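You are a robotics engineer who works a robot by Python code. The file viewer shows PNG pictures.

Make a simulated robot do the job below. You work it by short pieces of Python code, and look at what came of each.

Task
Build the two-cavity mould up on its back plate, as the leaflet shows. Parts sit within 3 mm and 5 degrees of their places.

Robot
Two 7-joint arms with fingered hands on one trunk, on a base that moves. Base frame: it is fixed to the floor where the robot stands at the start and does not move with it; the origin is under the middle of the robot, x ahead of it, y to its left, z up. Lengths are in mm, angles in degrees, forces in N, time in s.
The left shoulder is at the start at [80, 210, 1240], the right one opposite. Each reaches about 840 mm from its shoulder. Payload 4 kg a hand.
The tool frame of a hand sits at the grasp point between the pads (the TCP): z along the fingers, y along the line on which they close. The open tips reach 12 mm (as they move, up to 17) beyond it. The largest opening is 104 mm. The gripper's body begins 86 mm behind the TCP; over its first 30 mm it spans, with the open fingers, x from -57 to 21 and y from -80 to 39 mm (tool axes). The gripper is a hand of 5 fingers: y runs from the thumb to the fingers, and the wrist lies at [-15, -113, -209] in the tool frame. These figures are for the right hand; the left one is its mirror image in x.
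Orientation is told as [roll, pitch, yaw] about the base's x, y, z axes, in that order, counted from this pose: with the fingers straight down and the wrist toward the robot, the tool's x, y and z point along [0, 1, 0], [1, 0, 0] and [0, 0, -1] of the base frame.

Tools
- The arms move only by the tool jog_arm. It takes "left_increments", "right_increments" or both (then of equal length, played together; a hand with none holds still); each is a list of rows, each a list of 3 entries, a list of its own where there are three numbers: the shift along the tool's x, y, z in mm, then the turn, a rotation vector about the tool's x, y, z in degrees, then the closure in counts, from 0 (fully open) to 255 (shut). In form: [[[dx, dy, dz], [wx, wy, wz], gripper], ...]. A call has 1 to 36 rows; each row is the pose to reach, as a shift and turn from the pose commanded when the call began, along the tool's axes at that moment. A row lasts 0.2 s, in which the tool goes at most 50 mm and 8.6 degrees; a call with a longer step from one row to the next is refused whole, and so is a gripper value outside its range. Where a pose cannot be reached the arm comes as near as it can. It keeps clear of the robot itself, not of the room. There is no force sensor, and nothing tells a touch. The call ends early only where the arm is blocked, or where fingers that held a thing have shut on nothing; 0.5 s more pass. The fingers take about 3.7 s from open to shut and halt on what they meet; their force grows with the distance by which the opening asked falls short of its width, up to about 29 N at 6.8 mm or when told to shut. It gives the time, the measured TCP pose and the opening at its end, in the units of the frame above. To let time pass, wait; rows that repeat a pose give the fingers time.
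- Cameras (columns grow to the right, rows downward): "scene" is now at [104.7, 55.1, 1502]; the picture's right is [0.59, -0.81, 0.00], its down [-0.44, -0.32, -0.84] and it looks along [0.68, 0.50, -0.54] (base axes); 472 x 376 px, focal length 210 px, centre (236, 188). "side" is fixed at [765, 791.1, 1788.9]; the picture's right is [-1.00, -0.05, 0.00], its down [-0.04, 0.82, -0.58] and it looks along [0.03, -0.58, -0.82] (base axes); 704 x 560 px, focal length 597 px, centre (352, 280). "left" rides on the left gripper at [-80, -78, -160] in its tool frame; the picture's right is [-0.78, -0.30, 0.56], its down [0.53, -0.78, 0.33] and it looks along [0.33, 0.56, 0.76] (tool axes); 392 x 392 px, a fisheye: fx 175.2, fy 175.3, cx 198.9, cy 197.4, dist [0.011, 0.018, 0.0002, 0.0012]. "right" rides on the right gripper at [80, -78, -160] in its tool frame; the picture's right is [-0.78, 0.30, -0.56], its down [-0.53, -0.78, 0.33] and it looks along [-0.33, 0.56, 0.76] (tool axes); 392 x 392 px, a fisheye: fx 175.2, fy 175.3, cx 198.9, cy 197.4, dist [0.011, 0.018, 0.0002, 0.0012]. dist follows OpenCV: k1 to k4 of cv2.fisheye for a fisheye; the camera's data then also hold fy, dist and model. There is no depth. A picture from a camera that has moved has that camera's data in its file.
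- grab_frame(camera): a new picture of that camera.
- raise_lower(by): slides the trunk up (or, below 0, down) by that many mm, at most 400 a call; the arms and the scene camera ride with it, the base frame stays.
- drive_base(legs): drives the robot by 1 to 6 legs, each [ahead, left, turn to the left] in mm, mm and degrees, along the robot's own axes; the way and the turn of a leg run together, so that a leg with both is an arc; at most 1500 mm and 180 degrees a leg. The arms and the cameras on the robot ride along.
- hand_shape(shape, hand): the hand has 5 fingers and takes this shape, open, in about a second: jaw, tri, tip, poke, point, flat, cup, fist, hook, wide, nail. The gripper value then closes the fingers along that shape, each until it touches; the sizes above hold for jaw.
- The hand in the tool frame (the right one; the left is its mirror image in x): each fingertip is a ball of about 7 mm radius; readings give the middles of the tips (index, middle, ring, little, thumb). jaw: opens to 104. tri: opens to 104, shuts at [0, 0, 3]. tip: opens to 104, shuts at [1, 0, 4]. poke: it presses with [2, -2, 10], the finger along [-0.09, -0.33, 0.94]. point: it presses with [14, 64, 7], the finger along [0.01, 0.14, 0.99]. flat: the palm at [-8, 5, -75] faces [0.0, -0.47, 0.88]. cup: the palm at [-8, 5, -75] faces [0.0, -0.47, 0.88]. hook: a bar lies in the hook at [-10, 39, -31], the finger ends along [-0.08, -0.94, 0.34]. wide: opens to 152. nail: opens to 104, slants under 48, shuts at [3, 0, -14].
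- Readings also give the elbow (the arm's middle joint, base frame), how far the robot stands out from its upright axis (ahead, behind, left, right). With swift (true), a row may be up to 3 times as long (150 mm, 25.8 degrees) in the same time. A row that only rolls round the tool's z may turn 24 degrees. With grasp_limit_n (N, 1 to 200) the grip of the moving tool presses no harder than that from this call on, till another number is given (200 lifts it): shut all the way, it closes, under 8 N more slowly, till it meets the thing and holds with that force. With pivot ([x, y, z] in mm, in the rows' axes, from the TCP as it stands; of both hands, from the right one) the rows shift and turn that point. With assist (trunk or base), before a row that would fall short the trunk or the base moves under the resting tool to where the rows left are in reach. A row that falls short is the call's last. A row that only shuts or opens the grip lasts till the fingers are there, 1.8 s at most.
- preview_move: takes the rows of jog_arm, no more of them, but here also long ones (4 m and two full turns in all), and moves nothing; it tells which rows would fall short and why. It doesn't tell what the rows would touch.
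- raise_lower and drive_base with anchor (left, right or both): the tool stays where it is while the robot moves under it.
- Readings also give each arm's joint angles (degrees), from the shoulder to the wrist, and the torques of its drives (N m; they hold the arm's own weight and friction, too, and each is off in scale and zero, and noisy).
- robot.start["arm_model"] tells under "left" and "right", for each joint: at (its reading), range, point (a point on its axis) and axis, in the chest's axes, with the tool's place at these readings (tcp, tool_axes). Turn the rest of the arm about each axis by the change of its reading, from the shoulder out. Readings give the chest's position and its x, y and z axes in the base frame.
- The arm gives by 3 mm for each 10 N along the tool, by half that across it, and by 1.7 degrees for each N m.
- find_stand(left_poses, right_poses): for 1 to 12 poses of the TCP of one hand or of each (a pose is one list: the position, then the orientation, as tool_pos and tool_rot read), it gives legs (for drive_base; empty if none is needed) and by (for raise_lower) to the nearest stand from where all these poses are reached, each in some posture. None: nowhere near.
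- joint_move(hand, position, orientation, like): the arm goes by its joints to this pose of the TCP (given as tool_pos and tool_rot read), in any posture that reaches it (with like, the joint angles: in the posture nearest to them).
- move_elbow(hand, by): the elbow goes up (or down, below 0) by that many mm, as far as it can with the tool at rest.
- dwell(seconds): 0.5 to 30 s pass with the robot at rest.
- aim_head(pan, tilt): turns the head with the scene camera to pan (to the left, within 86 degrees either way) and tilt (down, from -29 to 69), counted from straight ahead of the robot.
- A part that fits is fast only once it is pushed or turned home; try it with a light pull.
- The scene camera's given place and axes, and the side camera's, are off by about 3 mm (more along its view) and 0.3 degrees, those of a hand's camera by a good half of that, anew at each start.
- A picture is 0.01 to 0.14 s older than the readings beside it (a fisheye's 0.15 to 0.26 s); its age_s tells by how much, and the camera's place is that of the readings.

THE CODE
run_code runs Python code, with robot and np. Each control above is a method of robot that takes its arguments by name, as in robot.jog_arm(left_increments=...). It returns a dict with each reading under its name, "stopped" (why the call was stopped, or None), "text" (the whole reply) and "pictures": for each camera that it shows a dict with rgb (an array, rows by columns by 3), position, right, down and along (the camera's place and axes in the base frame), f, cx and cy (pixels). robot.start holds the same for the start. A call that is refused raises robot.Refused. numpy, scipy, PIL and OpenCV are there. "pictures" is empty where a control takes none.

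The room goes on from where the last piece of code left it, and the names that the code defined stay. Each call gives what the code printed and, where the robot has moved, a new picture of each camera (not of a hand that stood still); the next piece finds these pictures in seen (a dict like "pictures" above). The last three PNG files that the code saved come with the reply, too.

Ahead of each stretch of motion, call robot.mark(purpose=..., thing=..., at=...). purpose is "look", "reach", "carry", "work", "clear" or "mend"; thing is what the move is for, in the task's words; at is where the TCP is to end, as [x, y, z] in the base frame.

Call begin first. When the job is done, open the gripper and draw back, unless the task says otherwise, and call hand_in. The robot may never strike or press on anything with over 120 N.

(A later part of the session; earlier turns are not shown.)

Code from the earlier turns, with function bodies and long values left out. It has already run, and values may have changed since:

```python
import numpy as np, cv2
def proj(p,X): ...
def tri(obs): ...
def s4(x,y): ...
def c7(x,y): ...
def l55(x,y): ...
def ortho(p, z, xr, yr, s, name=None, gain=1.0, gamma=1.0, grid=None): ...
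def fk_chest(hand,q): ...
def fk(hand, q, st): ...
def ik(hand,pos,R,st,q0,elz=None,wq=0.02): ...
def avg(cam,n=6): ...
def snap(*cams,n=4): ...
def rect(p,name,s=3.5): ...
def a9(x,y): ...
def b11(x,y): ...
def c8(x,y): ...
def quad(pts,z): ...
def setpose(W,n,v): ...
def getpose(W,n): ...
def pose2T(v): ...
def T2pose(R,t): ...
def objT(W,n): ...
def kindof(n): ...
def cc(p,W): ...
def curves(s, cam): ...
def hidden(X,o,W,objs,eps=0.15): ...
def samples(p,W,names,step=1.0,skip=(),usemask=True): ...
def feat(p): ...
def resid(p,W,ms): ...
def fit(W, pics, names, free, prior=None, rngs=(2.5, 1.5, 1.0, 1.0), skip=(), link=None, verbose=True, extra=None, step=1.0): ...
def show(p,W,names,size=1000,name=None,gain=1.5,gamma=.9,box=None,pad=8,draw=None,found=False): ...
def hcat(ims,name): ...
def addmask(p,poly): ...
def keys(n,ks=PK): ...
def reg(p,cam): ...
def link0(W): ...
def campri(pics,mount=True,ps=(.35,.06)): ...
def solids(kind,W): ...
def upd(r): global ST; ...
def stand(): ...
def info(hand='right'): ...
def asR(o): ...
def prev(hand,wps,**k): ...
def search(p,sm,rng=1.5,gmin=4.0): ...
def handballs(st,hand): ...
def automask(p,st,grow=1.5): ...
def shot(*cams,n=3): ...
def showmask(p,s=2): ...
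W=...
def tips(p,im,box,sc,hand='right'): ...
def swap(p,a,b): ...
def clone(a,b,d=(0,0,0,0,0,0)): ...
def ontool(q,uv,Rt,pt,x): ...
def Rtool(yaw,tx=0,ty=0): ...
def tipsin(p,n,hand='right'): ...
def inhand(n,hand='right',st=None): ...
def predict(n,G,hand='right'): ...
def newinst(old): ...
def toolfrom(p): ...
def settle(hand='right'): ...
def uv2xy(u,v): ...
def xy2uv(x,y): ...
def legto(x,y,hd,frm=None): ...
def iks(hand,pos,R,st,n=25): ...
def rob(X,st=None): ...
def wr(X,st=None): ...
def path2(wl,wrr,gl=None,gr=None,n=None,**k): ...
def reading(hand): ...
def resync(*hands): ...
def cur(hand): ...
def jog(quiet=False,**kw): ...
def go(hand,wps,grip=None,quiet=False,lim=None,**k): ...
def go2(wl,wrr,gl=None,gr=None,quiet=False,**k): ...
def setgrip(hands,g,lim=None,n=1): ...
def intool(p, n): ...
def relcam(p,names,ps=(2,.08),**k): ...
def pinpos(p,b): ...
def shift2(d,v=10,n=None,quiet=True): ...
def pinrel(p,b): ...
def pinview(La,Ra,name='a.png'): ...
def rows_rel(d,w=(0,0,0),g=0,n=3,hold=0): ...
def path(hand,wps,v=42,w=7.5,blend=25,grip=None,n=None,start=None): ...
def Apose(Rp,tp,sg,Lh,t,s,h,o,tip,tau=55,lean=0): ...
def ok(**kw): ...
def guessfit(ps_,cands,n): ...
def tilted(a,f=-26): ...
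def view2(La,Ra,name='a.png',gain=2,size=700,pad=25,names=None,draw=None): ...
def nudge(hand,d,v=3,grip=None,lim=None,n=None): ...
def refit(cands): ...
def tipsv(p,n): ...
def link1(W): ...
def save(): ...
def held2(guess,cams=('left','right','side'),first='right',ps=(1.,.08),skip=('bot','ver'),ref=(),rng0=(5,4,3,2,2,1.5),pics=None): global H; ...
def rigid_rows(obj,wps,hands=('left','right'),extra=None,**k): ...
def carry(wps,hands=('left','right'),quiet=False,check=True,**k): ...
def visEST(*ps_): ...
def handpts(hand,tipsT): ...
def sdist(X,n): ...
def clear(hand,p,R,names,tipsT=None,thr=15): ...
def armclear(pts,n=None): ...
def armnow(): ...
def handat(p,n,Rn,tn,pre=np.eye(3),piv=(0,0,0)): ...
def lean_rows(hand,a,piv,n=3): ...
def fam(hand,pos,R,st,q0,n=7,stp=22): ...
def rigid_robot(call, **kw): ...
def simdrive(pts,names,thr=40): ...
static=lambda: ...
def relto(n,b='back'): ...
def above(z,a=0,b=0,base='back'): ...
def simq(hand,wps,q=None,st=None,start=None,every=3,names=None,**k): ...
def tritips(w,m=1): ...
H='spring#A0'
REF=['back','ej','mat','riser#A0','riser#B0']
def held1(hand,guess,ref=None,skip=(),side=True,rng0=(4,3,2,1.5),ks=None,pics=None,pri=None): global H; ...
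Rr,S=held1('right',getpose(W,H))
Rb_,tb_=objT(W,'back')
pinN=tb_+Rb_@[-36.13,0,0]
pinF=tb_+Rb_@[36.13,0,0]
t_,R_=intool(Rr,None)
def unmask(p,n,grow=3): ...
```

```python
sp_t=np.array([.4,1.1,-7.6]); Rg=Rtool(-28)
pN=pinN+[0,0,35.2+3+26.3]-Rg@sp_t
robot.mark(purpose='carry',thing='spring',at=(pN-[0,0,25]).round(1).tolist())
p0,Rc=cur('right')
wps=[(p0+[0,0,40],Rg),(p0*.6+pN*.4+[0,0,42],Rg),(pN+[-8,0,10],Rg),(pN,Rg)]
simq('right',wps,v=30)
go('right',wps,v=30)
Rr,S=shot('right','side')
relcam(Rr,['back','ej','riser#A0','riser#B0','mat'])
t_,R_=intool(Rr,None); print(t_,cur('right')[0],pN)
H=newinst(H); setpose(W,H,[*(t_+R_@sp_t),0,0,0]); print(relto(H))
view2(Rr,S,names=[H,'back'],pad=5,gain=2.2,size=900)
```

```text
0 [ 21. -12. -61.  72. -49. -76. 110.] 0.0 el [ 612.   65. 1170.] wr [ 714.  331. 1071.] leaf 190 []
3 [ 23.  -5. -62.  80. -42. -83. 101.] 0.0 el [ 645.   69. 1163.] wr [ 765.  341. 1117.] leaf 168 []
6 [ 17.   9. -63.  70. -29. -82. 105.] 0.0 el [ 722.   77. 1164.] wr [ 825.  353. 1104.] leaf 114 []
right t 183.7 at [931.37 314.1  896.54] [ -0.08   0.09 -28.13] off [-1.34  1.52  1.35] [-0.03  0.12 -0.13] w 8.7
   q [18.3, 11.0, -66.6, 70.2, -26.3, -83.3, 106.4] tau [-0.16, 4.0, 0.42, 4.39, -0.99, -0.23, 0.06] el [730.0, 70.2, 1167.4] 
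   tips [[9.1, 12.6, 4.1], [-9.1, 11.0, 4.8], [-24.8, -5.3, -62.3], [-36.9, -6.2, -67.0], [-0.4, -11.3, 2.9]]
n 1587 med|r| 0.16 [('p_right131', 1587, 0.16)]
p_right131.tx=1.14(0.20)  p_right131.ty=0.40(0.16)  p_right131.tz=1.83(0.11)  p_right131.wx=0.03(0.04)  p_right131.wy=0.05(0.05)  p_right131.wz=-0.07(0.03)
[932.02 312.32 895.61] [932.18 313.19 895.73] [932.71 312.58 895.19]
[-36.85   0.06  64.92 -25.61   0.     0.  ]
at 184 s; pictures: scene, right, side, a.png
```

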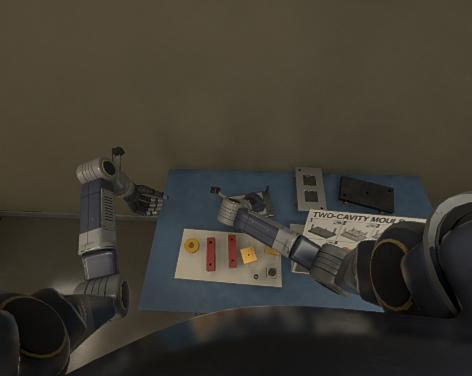

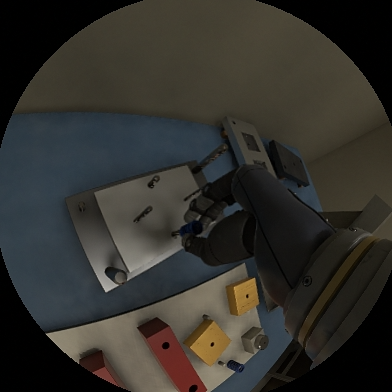

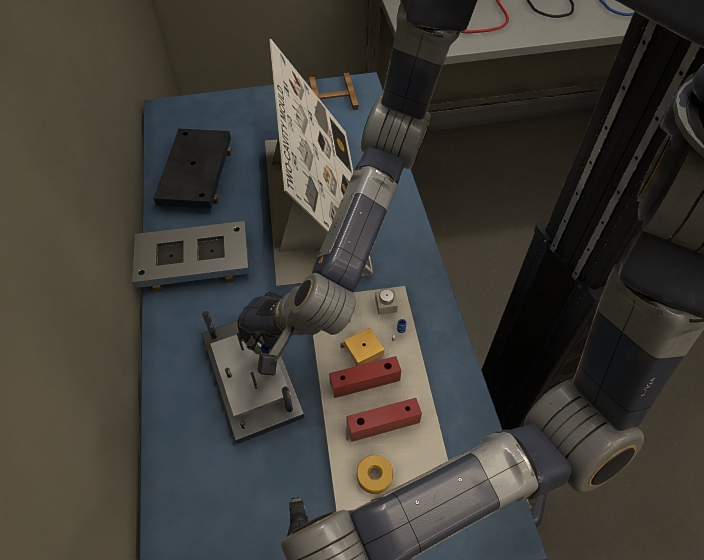

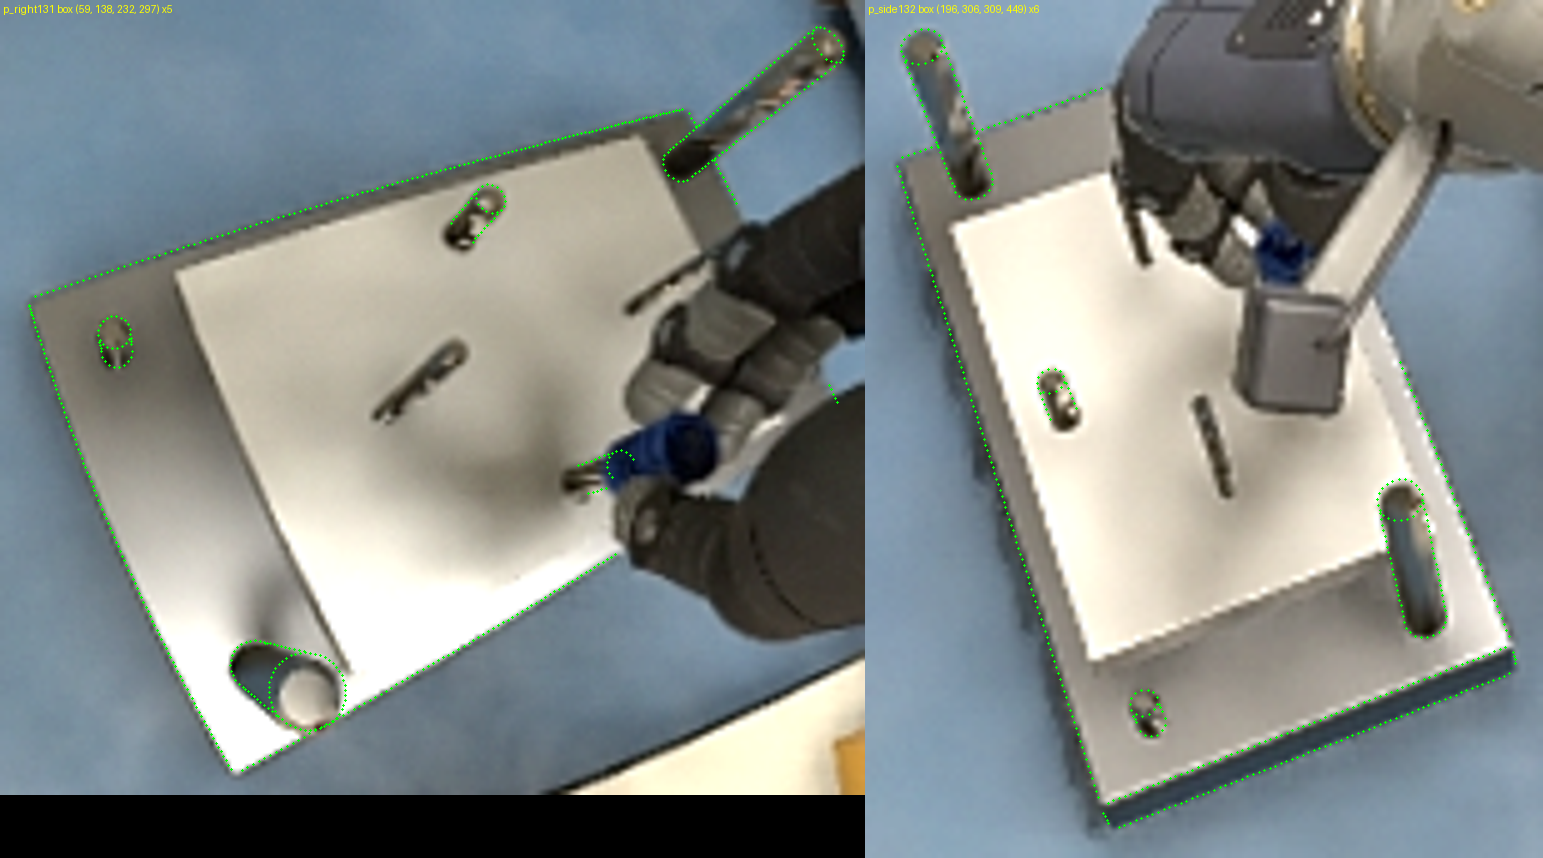

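```python
for p in (Rr,S): swap(p,'spring#129',H); unmask(p,H)
def blue(p):
    q=dict(p); f=p['rgbf'].astype(float); b=np.clip((f[...,2]-f[...,0]+2)/(f.sum(2)+12)*500+30,0,255); q['rgbf']=np.dstack([b]*3); q['rgb']=q['rgbf'].astype(np.uint8); q.pop('_F',None); return q
view2(Rr,S,pad=10,gain=2.4)
view2(blue(Rr),blue(S),pad=10,gain=1,name='b.png')
```

```text
at 184 s; pictures: a.png, b.png
```

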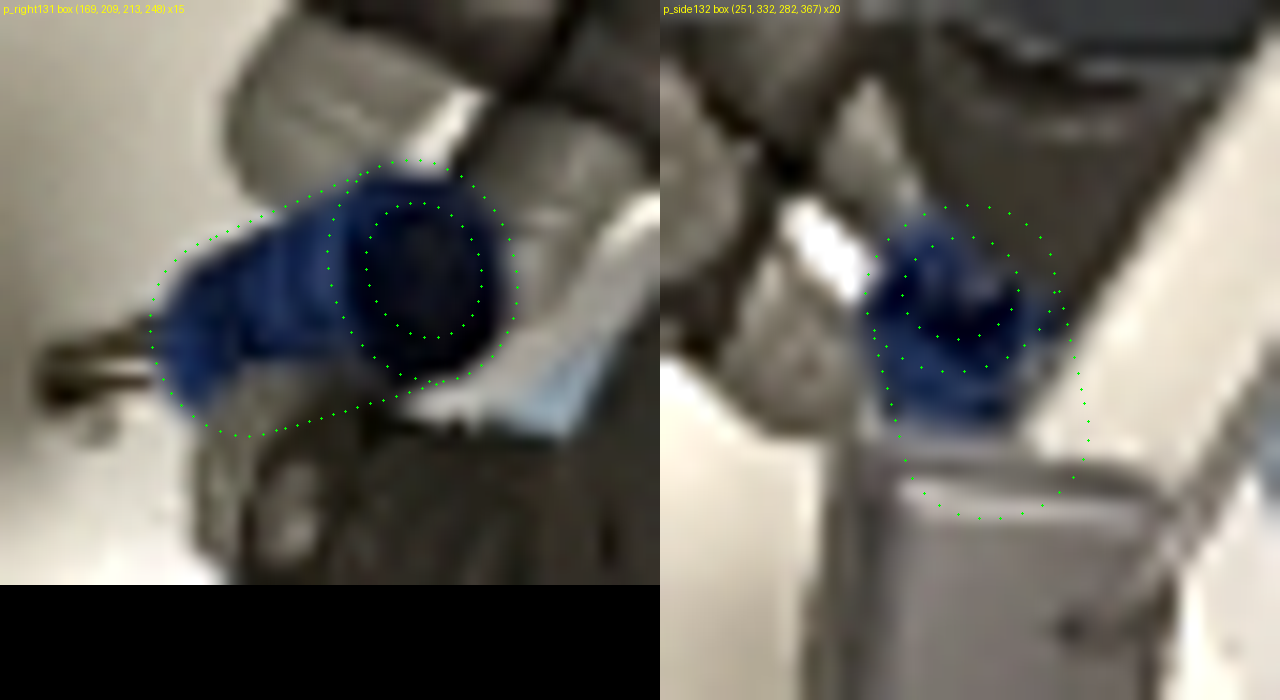

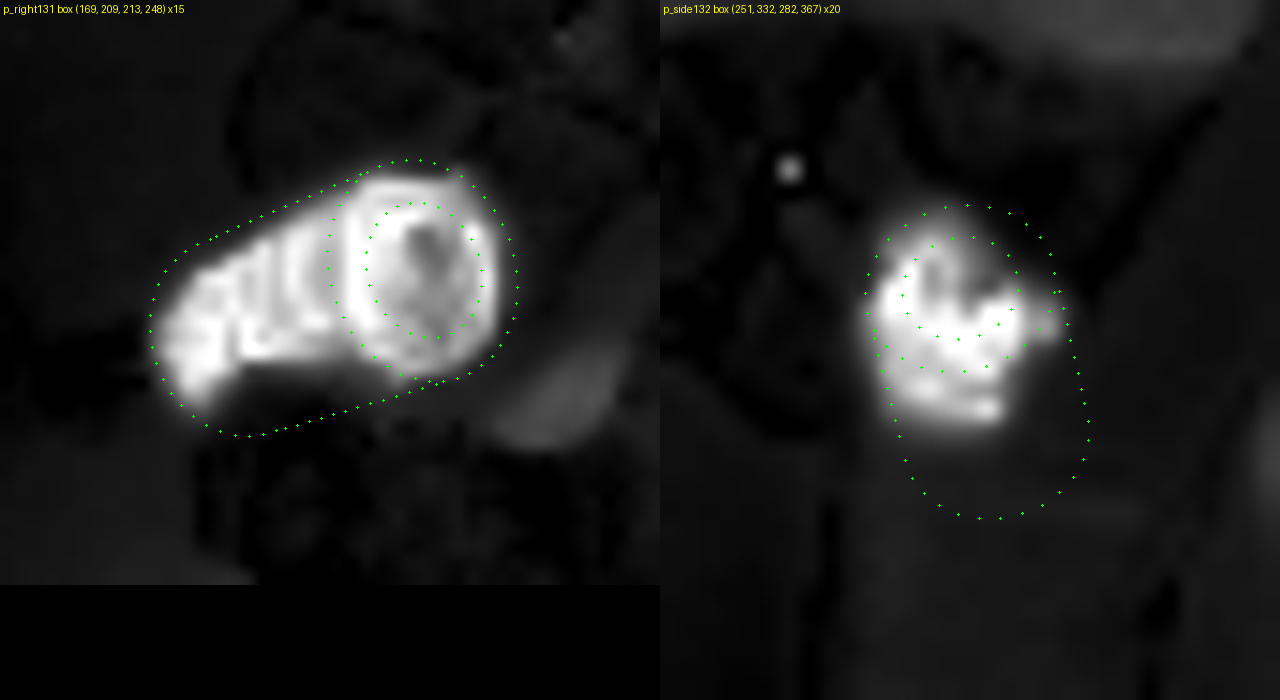

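```python
visEST(Rr); p0,Rc=cur('right')
go('right',[(pN+[0,0,-1],Rg),(pN+[0,0,-9],Rg)],v=3,blend=0)
Rr,S=shot('right','side')
relcam(Rr,['back','ej','riser#A0','riser#B0','mat'])
t_,R_=intool(Rr,None); print(t_,cur('right')[0],pN)
old=H; H=newinst(H); setpose(W,H,[*(t_+R_@sp_t),0,0,0]); print(relto(H))
for p in (Rr,S): swap(p,old,H); unmask(p,H)
view2(Rr,S,pad=14,gain=2.4)
```

```text
right t 185.0 at [931.67 312.99 886.98] [ -0.03   0.05 -28.07] off [-1.05  0.41  0.79] [ 0.    0.06 -0.07] w 8.6
   q [17.3, 11.4, -66.4, 68.0, -25.9, -81.8, 107.8] tau [-0.45, 4.71, 0.64, 3.97, -0.91, -0.3, 0.03] el [733.2, 72.9, 1167.0] 
   tips [[8.5, 12.6, 3.3], [-9.1, 11.0, 4.8], [-24.8, -5.3, -62.3], [-36.9, -6.2, -67.0], [-0.4, -11.3, 2.9]]
n 1554 med|r| 0.15 [('p_right133', 1554, 0.15)]
p_right133.tx=0.35(0.18)  p_right133.ty=-1.46(0.15)  p_right133.tz=1.13(0.10)  p_right133.wx=-0.01(0.04)  p_right133.wy=0.01(0.05)  p_right133.wz=-0.04(0.03)
[933.49 312.96 886.51] [932.29 312.75 886.5 ] [932.71 312.58 895.19]
[-35.25   0.    55.83 -25.61   0.     0.  ]
at 185 s; pictures: scene, right, side, a.png
```

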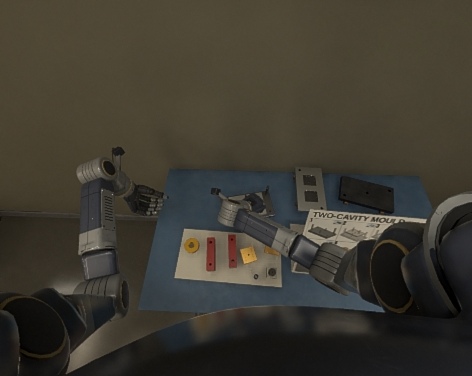

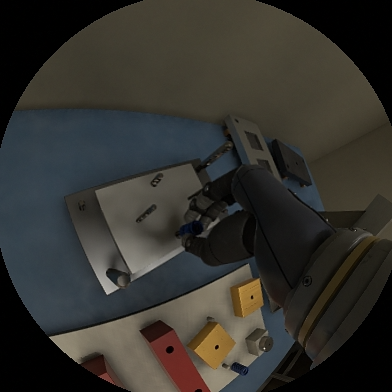

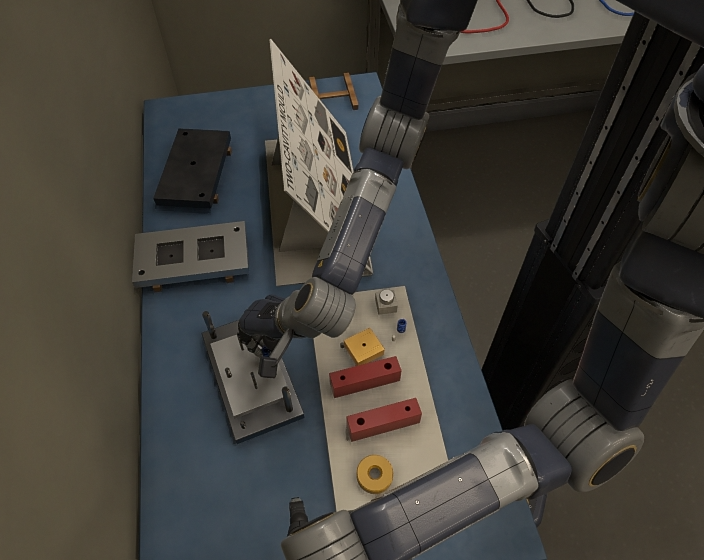

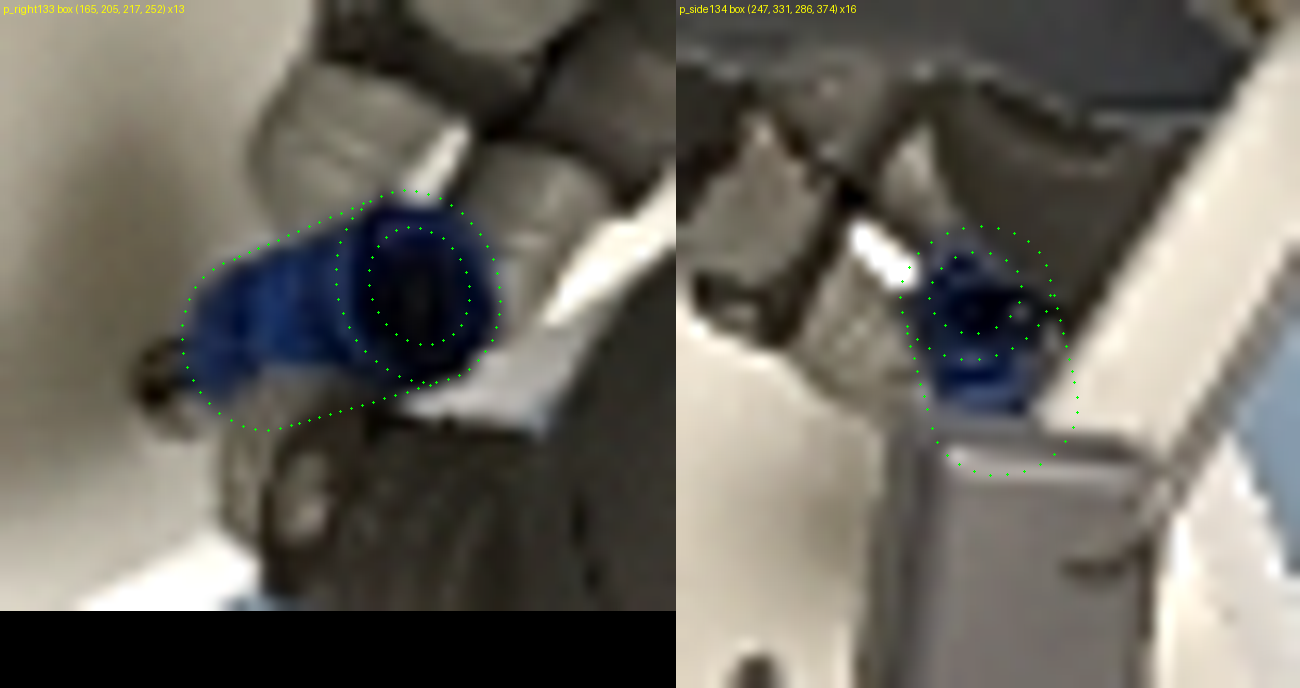

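```python
visEST(Rr); p0,Rc=cur('right')
go('right',[(pN+[0,0,-13],Rg),(pN+[0,0,-26],Rg)],v=5,blend=0)
def look_sp(hand='right',ref=None):
    global H,Rr,S
    Rr,S=shot(hand,'side'); relcam(Rr,ref or REF)
    t_,R_=intool(Rr,None); print(t_,cur(hand)[0]); visEST(Rr)
    old=H; H=newinst(H); setpose(W,H,[*(t_+R_@sp_t),0,0,0]); print(relto(H))
    for p in (Rr,S): swap(p,old,H); unmask(p,H)
    view2(Rr,S,pad=14,gain=2.4)
look_sp()
```

```text
right t 186.5 at [932.61 313.97 871.5 ] [ -0.01  -0.02 -28.09] off [-0.1   1.39  2.31] [-0.02 -0.01 -0.09] w 9.0
   q [15.1, 12.5, -66.1, 64.1, -25.0, -79.6, 110.4] tau [-0.47, 4.57, 0.55, 3.0, -0.58, -0.34, 0.05] el [738.2, 77.6, 1164.6] 
   tips [[8.5, 12.6, 3.3], [-9.1, 11.0, 4.8], [-24.8, -5.3, -62.3], [-36.9, -6.2, -67.0], [-0.4, -11.3, 2.9]]
n 1547 med|r| 0.15 [('p_right135', 1547, 0.15)]
p_right135.tx=0.69(0.16)  p_right135.ty=0.61(0.13)  p_right135.tz=2.22(0.09)  p_right135.wx=-0.01(0.04)  p_right135.wy=-0.04(0.04)  p_right135.wz=-0.04(0.03)
[933.29 312.86 869.84] [932.67 313.14 870.11]
[-35.49   0.    39.15 -25.61   0.     0.  ]
at 186 s; pictures: scene, right, side, a.png
```

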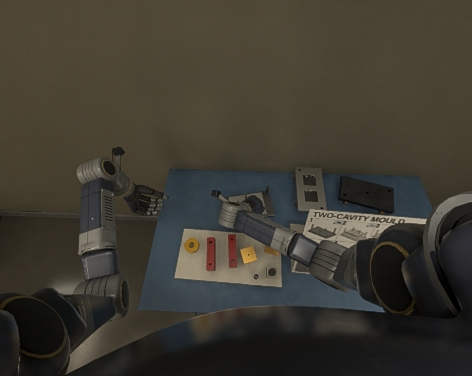

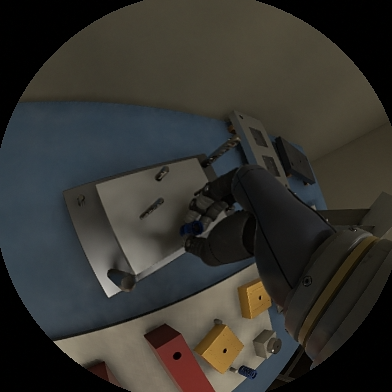

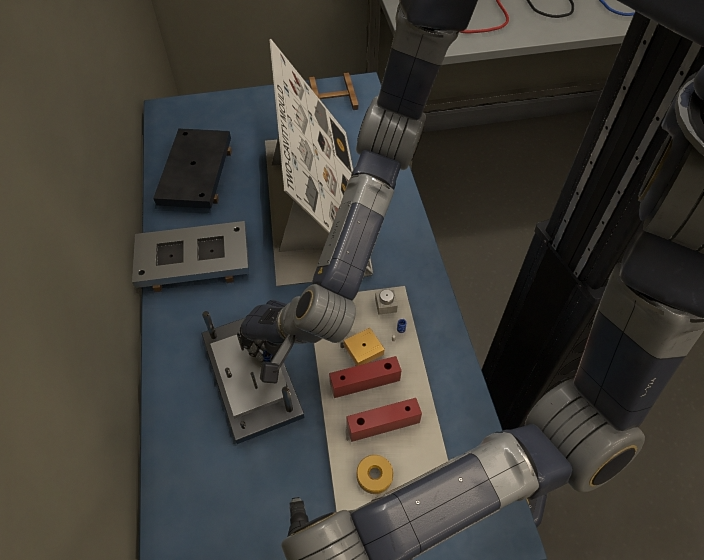

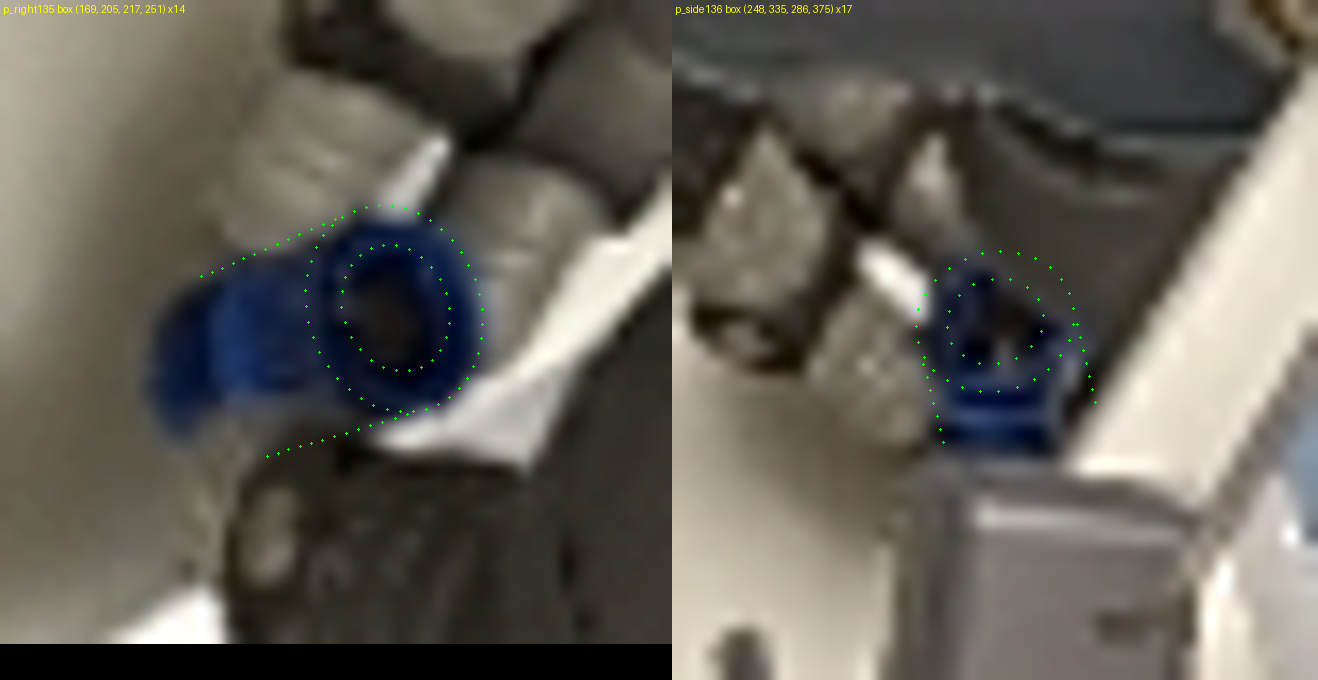

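```python
SPN=H; H=None
Rg=Rtool(-28); pg=np.array([701.37,226.19,849])-Rg@[0,1.3,0]
p0,Rc=cur('right')
for yaw in (-45,-35,-28,-15):
    print(yaw,clear('right',pg,Rtool(yaw),static(),tipsT=tritips(32),thr=14))
wps=[(p0+[0,0,40],Rg),(p0*.8+pg*.2+[0,0,55],Rg),(pg+[25,9,55],Rg),(pg+[0,0,36],Rg)]
q=simq('right',wps)
print(robot.preview_move(right_increments=path('right',wps+[(pg,Rg)]))['text'][:400])
```

```text
-45 ['stand[0]-middle 8.3', 'bush#0[0]-middle 12.6', 'spring#B0[0]-thumb 8.7', 'mat[0]-thumb 8.5']
-35 ['stand[0]-middle 9.8', 'bush#0[0]-middle 12.7', 'spring#B0[0]-thumb 8.8', 'mat[0]-thumb 8.5']
-28 ['stand[0]-middle 11.2', 'bush#0[0]-middle 13.7', 'spring#B0[0]-thumb 8.8', 'mat[0]-thumb 8.5']
-15 ['spring#B0[0]-thumb 8.8', 'mat[0]-thumb 8.5', 'peg#B[0]-index 10.9']
0 [ 19.  10. -66.  69. -27. -82. 106.] 0.0 el [ 729.   76. 1166.] wr [ 826.  353. 1100.] leaf 110 ['back[6]-thumb 8.4', 'spring#132[0]-thumb 3.2']
3 [ 16. -18. -50.  86. -52. -78.  99.] 0.0 el [ 581.   56. 1181.] wr [ 723.  315. 1124.] leaf 202 []
6 [  5. -34. -45.  87. -64. -75. 114.] 0.0 el [ 517.   11. 1223.] wr [ 609.  273. 1106.] leaf 261 []
7 [  4. -35. -45.  84. -65. -74. 118.] 0.0 el [ 515.    8. 1226.] wr [ 593.  267. 1094.] leaf 266 []
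every row is in reach
right fingertips at the last pose, as now bent (base frame): [[714.0, 228.0, 845.0], [704.0, 213.0, 845.0], [683.0, 207.0, 911.0], [675.0, 197.0, 916.0], [688.0, 232.0, 846.0]]
at 186 s; pictures: scene, side
```

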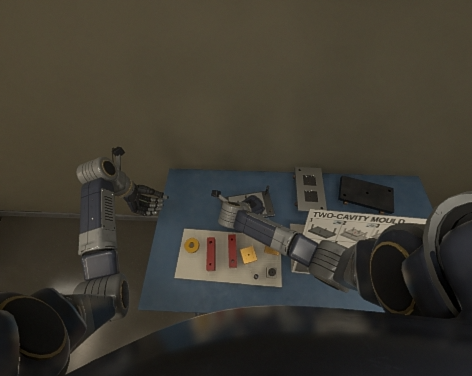

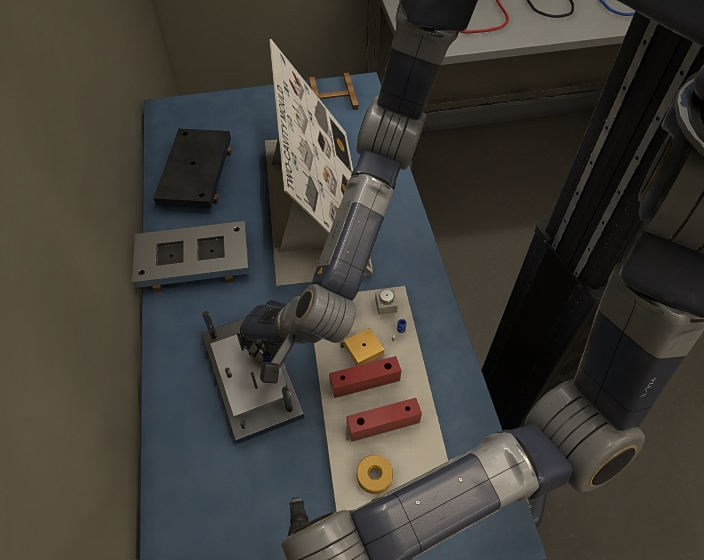

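```python
robot.mark(purpose='clear',thing='spring',at=(p0+[0,0,40]).round(1).tolist())
setgrip('right',180)
robot.mark(purpose='reach',thing='second spring',at=pg.round(1).tolist())
go('right',wps)
Rr,S=shot('right','side')
relcam(Rr,REF+['ins#B0','spring#B0','stand'])
visEST(Rr); print(cur('right')[0],intool(Rr,'spring#B0')[1])
hcat([show(Rr,W,['spring#B0','stand','bush#0','peg#B'],size=700,gain=1.8),show(S,W,[SPN,'ej'],size=700,gain=1.5)],'a.png')
```

```text
right t 187.9 at [931.5  313.75 869.79] [ -0.     0.06 -28.09] off [-1.79  0.89 -0.05] [ 0.04  0.06 -0.05] w 30.3
   q [15.0, 12.4, -66.1, 63.9, -24.9, -79.5, 110.5] tau [-0.4, 5.03, 0.35, 3.96, -0.86, -0.41, 0.0] el [738.2, 77.6, 1164.6] 
   tips [[9.5, 21.9, 3.9], [-8.8, 21.9, 3.2], [-25.5, -5.3, -58.1], [-36.4, -6.5, -64.5], [1.0, -23.1, 2.7]]
right t 190.0 at [700.09 226.24 884.99] [  0.06   0.05 -27.99] off [-0.13 -0.56 -0.01] [0.08 0.02 0.01] w 30.4
   q [9.9, -38.0, -45.0, 83.9, -69.6, -70.6, 116.5] tau [-0.02, -4.21, -1.71, 3.58, -0.69, -0.56, 0.0] el [495.6, 15.7, 1233.6] 
   tips [[9.5, 21.9, 3.9], [-8.8, 21.9, 3.2], [-25.4, -7.1, -54.3], [-35.6, -7.9, -61.5], [-0.1, -24.0, 3.0]]
n 2421 med|r| 0.18 [('p_right137', 2421, 0.18)]
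p_right137.tx=1.37(0.15)  p_right137.ty=1.15(0.14)  p_right137.tz=2.15(0.12)  p_right137.wx=-0.03(0.03)  p_right137.wy=-0.06(0.04)  p_right137.wz=0.06(0.03)
[700.81 224.94 883.77] [ 1.32 -0.08 27.43]
at 190 s; pictures: scene, right, side, a.png
```

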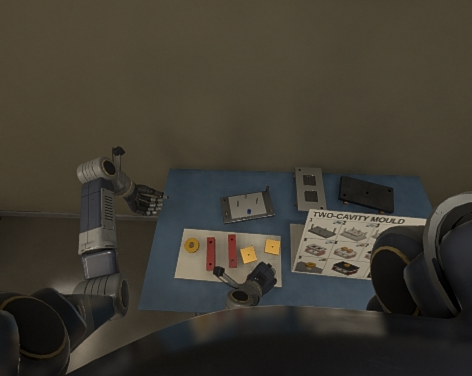

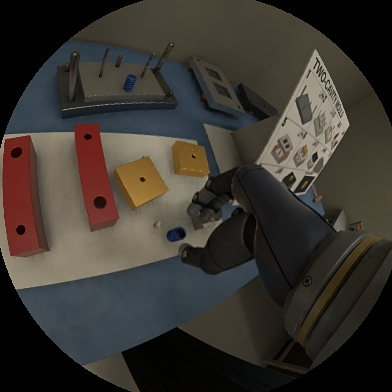

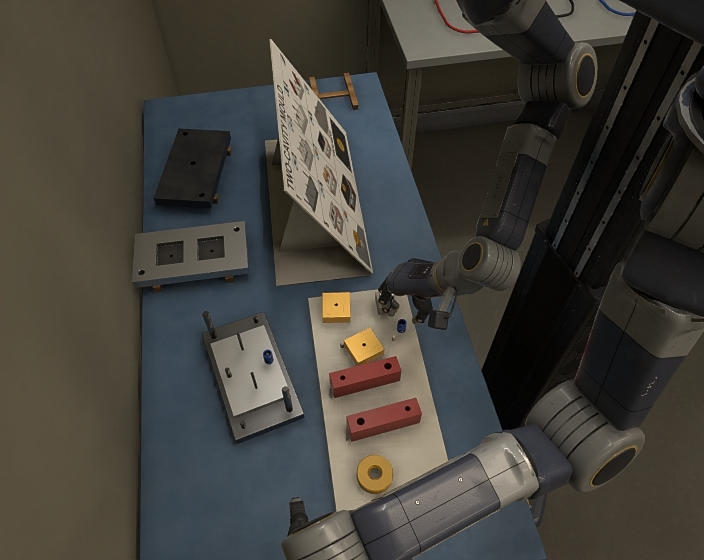

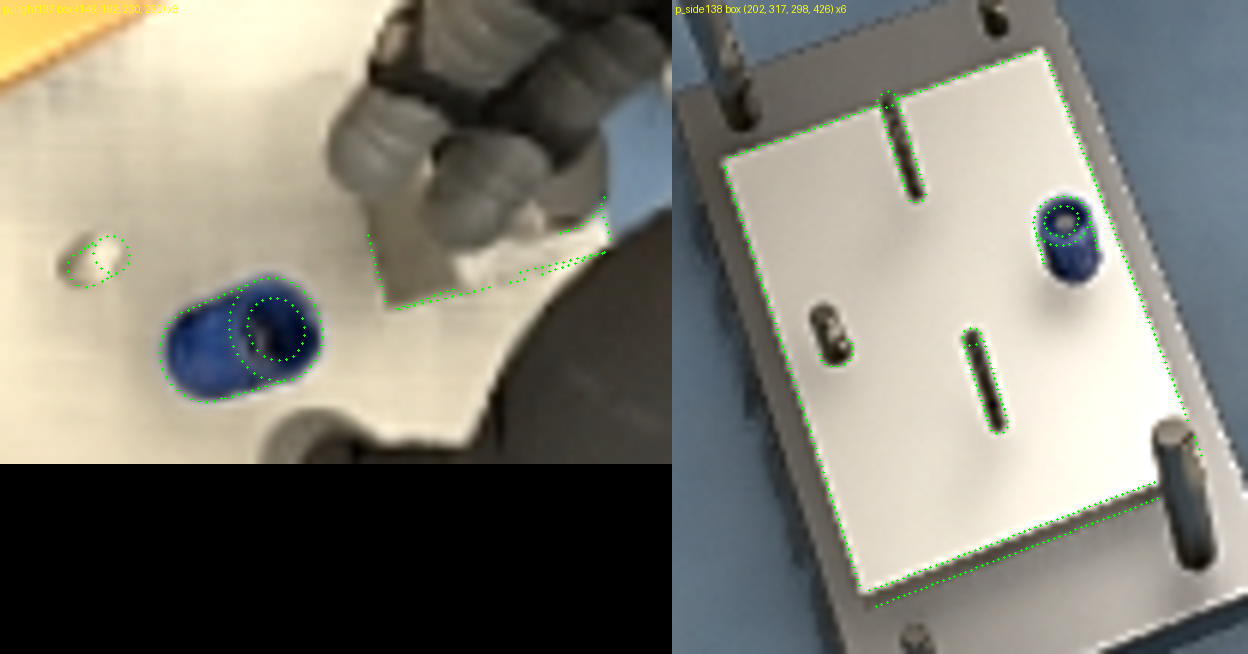

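```python
go('right',[(pg+[0,0,22],Rg),(pg,Rg)],v=12,blend=10)
Rr,=shot('right'); relcam(Rr,REF+['ins#B0','spring#B0']); visEST(Rr); sp0=intool(Rr,'spring#B0')[1]; print(sp0)
assert abs(sp0[0])<1.5 and abs(sp0[1]-1.2)<1.5
setgrip('right',255,lim=5,n=2)
H='spring#B0'; sp_t=np.array([.4,1.0,sp0[2]]); look_sp()
```

```text
right t 191.1 at [699.13 227.79 850.62] [ -0.04   0.03 -28.07] off [-1.09  0.99  1.62] [-0.02  0.04 -0.07] w 30.4
   q [12.1, -34.0, -46.4, 75.2, -69.4, -68.2, 121.2] tau [-0.29, -4.46, -1.36, 3.5, -0.69, -0.52, -0.02] el [508.7, 24.9, 1221.5] 
   tips [[9.5, 21.9, 3.9], [-8.8, 21.9, 3.2], [-25.4, -7.1, -54.3], [-35.6, -7.9, -61.5], [-0.1, -24.0, 3.0]]
n 2358 med|r| 0.17 [('p_right139', 2358, 0.17)]
p_right139.tx=1.52(0.13)  p_right139.ty=-1.59(0.11)  p_right139.tz=-0.52(0.10)  p_right139.wx=0.02(0.02)  p_right139.wy=-0.08(0.04)  p_right139.wz=-0.02(0.02)
[-0.4   1.62 -3.58]
right t 193.0 at [698.76 227.32 850.68] [ -0.05   0.04 -28.07] off [-1.37  0.01 -2.09] [-0.02  0.04 -0.04] w 9.5
   q [12.0, -34.0, -46.3, 75.2, -69.4, -68.2, 121.2] tau [-0.54, -4.32, -1.34, 3.21, -0.72, -0.52, 0.03] el [508.7, 24.9, 1221.5] 
   tips [[8.9, 12.6, 3.8], [-9.2, 12.1, 4.2], [-25.2, -7.5, -61.8], [-35.5, -7.5, -67.0], [-0.4, -10.6, 3.2]]
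n 2013 med|r| 0.18 [('p_right140', 2013, 0.18)]
p_right140.tx=-0.84(0.13)  p_right140.ty=-1.14(0.13)  p_right140.tz=2.31(0.12)  p_right140.wx=-0.03(0.03)  p_right140.wy=-0.06(0.05)  p_right140.wz=-0.00(0.03)
[700.37 227.13 849.18] [699.58 227.31 851.93]
[-282.64   23.43   14.46  -25.61    0.      0.  ]
at 193 s; pictures: scene, right, side, a.png
```

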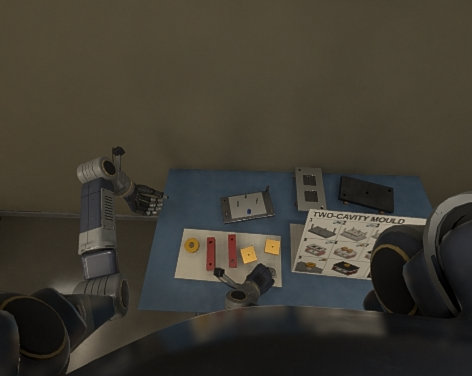

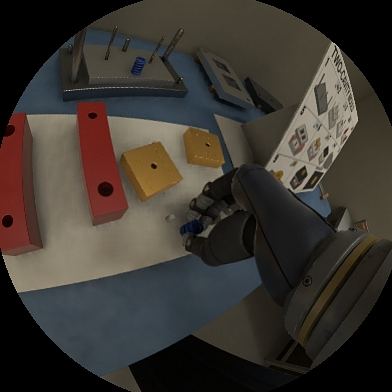

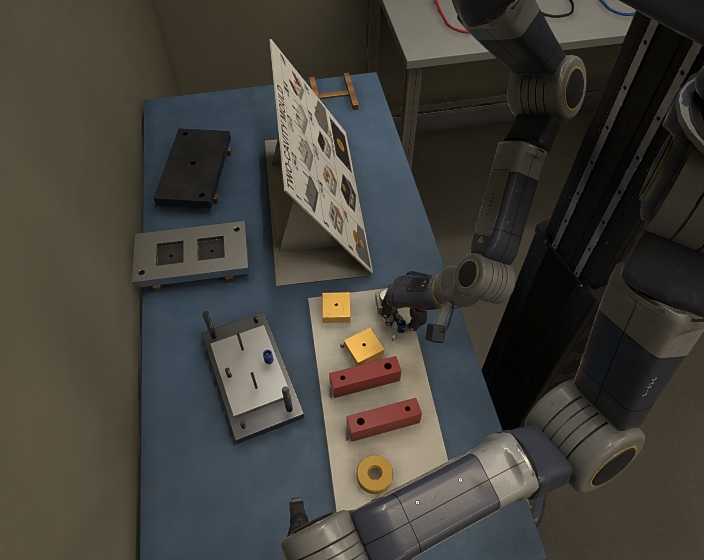

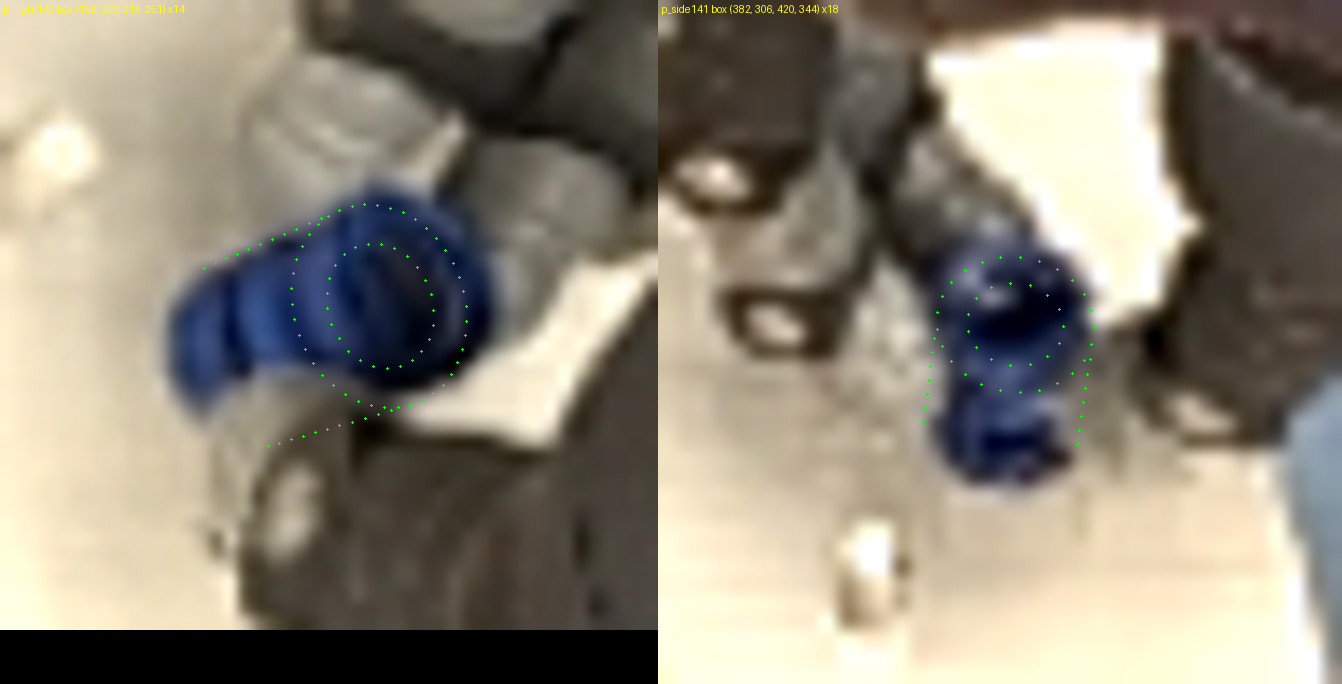

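```python
import time
_shot0=shot
def shot(*cams,n=3):
    time.sleep(.3); return _shot0(*cams,n=n)
sp_t=np.array([.2,1.3,-7.2]); Rf=Rtool(15)
pF=pinF+[0,0,35.2+3+26.3]-Rf@sp_t; p0,Rc=cur('right')
wps=[(p0+[0,0,40],Rg),(p0*.8+pF*.2+[0,0,62],Rtool(-20)),(pF-Rb_@[25,0,0]+[0,0,36],Rf),(pF+[0,0,14],Rf),(pF,Rf)]
simq('right',wps)
assert ok(right_increments=path('right',wps))
robot.mark(purpose='carry',thing='second spring',at=(pF-[0,0,26]).round(1).tolist())
```

```text
0 [ 10. -36. -45.  80. -69. -69. 119.] 0.0 el [ 503.   24. 1229.] wr [ 593.  267. 1077.] leaf 260 []
3 [  8. -31. -41.  94. -60. -67.  92.] 0.0 el [ 527.   26. 1212.] wr [ 671.  276. 1131.] leaf 226 []
6 [  8. -16. -34.  91. -42. -58.  64.] 0.0 el [ 593.   49. 1177.] wr [ 778.  283. 1136.] leaf 155 []
9 [  9.   3. -31.  76. -24. -49.  44.] 0.0 el [ 683.   78. 1162.] wr [ 886.  296. 1122.] leaf 91 []
10 [  9.   5. -31.  71. -24. -46.  46.] 0.0 el [ 693.   81. 1162.] wr [ 892.  299. 1105.] leaf 84 []
at 193 s; pictures: scene, side
```

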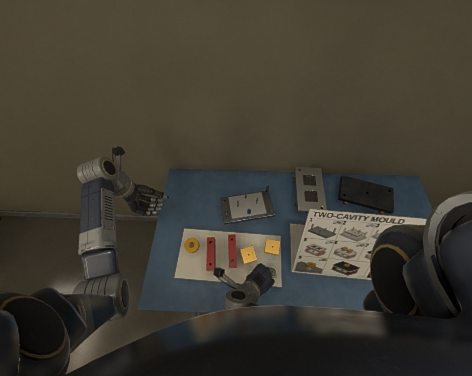

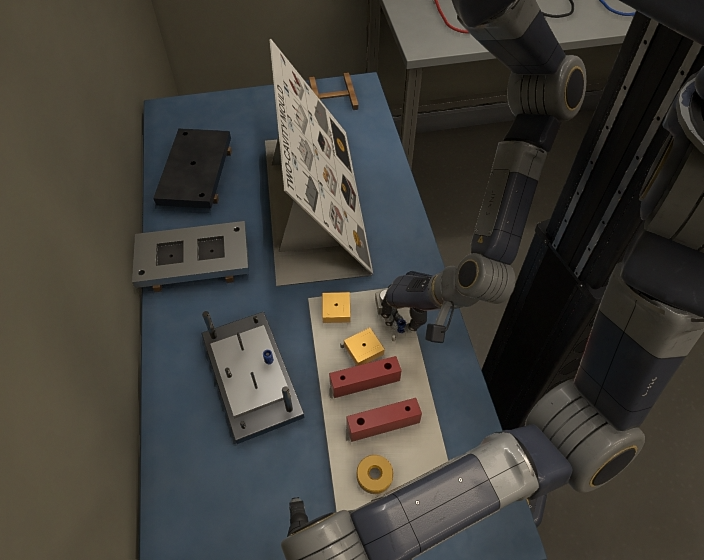

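```python
Rf=Rtool(8); pF=pinF+[0,0,35.2+3+26.3]-Rf@sp_t
wps=[(p0+[0,0,40],Rg),(p0*.8+pF*.2+[0,0,62],Rtool(-22)),(pF-Rb_@[25,0,0]+[0,0,36],Rf),(pF+[0,0,14],Rf),(pF,Rf)]
simq('right',wps+[(pF-[0,0,26],Rf)])
```

```text
0 [ 10. -37. -45.  80. -69. -69. 118.] 0.0 el [ 502.   23. 1229.] wr [ 593.  267. 1079.] leaf 260 []
3 [ 10. -29. -42.  93. -60. -68.  92.] 0.0 el [ 532.   32. 1207.] wr [ 680.  283. 1131.] leaf 222 []
6 [ 12. -12. -38.  89. -41. -61.  66.] 0.0 el [ 610.   58. 1172.] wr [ 793.  294. 1137.] leaf 151 []
9 [ 11.   7. -38.  68. -28. -50.  59.] 0.0 el [ 705.   82. 1162.] wr [ 887.  312. 1099.] leaf 87 ['back[3]-thumb 7.6']
10 [ 10.   8. -38.  63. -29. -47.  63.] 0.0 el [ 711.   84. 1163.] wr [ 887.  313. 1079.] leaf 82 ['back[3]-thumb 0.1', 'ej[0]-thumb 6.6']
at 193 s; pictures: none, as the robot has not moved
```

```python
go('right',wps); armnow(); look_sp()
```

```text
right t 195.7 at [996.39 346.82 897.75] [ 0.25 -0.    8.26] off [-1.39  3.54  2.16] [0.25 0.03 0.26] w 9.8
   q [11.5, 7.3, -39.3, 69.9, -27.3, -51.7, 59.1] tau [-0.01, 4.97, 0.19, 5.17, -0.74, 0.52, 0.06] el [704.6, 75.6, 1162.0] 
   tips [[8.9, 12.6, 3.8], [-8.5, 10.5, 4.5], [-24.0, -5.0, -64.4], [-36.6, -6.2, -68.6], [-0.4, -10.6, 3.2]]
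left arm-leaflet 511; right arm-leaflet 89; 
n 1165 med|r| 0.20 [('p_right142', 1165, 0.2)]
p_right142.tx=1.08(0.23)  p_right142.ty=0.19(0.19)  p_right142.tz=0.91(0.15)  p_right142.wx=-0.01(0.05)  p_right142.wy=0.07(0.05)  p_right142.wz=-0.04(0.05)
[997.8  345.39 897.97] [997.22 344.69 896.45]
[ 37.06   1.88  66.88 -25.61   0.     0.  ]
at 196 s; pictures: scene, right, side, a.png
```

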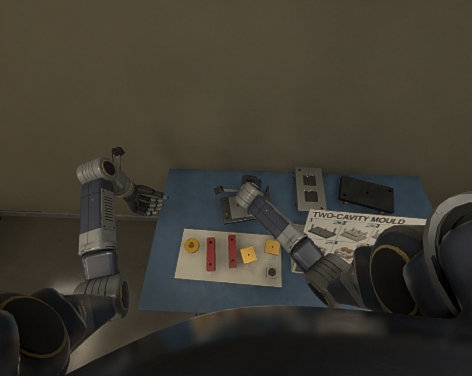

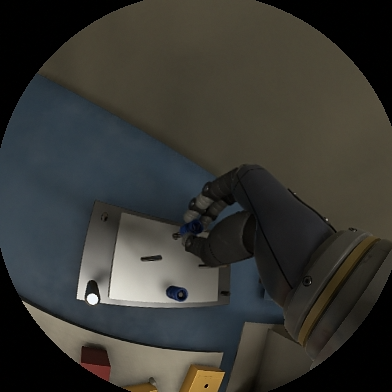

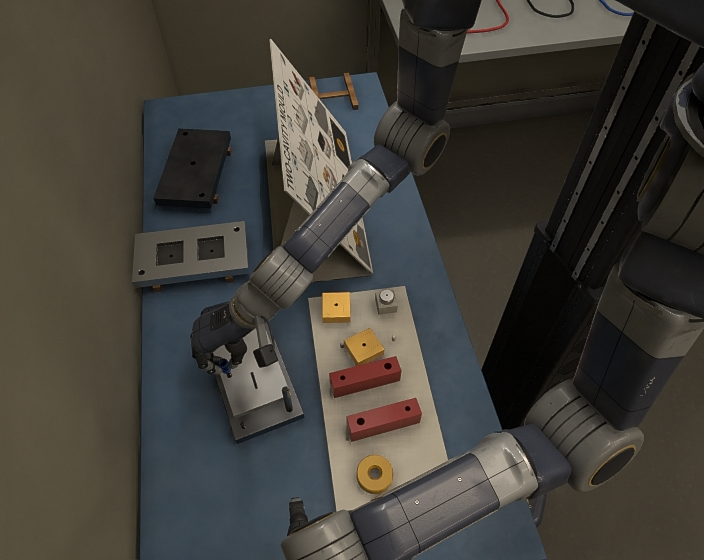

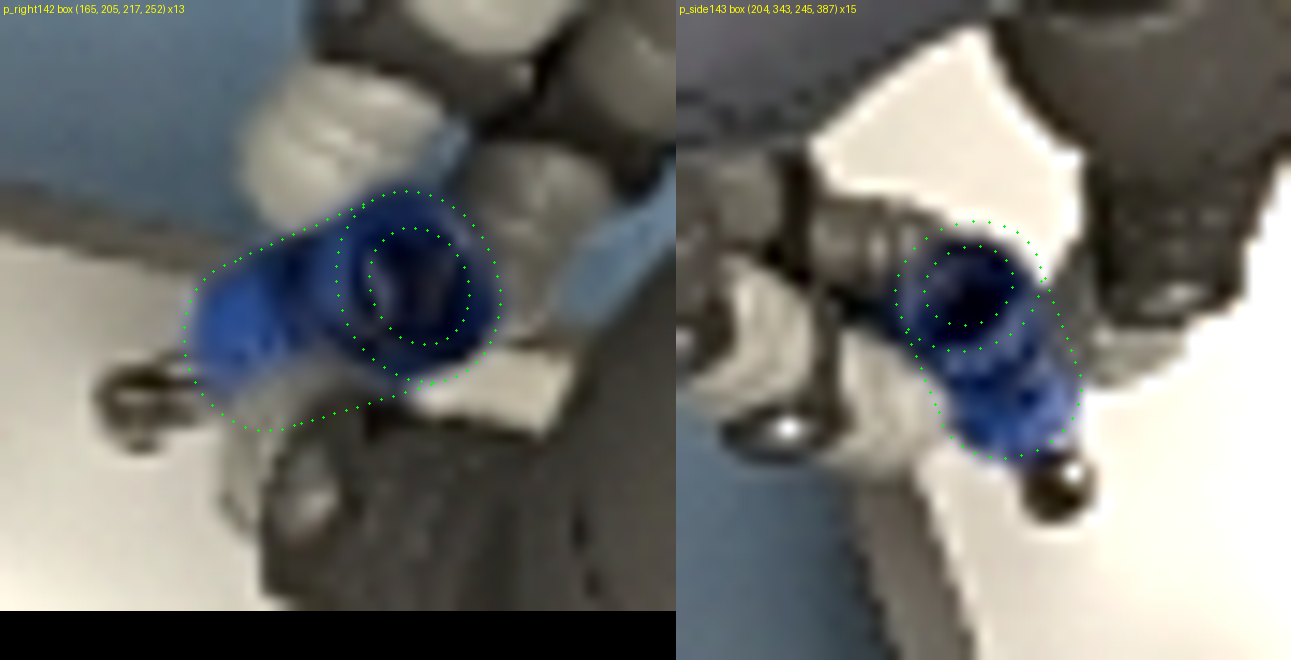

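```python
go('right',[(pF+[0,0,-1],Rf)],v=3,blend=0); look_sp()
e=relto(H)[:2]-[36.13,0]; print(e)
if np.linalg.norm(e)<1.0:
    go('right',[(pF+[0,0,-3],Rf),(pF+[0,0,-11],Rf)],v=4,blend=0); look_sp()
```

```text
right t 196.8 at [996.29 342.63 894.53] [-0.24 -0.08  8.1 ] off [-1.49 -0.64 -0.06] [-0.22 -0.11  0.1 ] w 8.4
   q [11.5, 7.2, -39.3, 69.4, -28.0, -51.4, 59.5] tau [0.09, 4.84, 0.51, 4.93, -0.59, 0.41, -0.04] el [703.9, 78.2, 1161.4] 
   tips [[8.9, 12.6, 3.8], [-8.5, 10.5, 4.5], [-25.8, -6.3, -63.5], [-35.2, -6.0, -68.1], [1.0, -12.2, 2.9]]
n 1159 med|r| 0.20 [('p_right144', 1159, 0.2)]
p_right144.tx=-1.59(0.21)  p_right144.ty=0.05(0.18)  p_right144.tz=2.14(0.15)  p_right144.wx=0.09(0.05)  p_right144.wy=-0.04(0.05)  p_right144.wz=-0.01(0.05)
[996.75 343.52 892.2 ] [997.18 343.02 894.56]
[ 35.31   0.7   61.11 -25.61   0.     0.  ]
[-0.82  0.7 ]
at 197 s; pictures: scene, right, side, a.png
```

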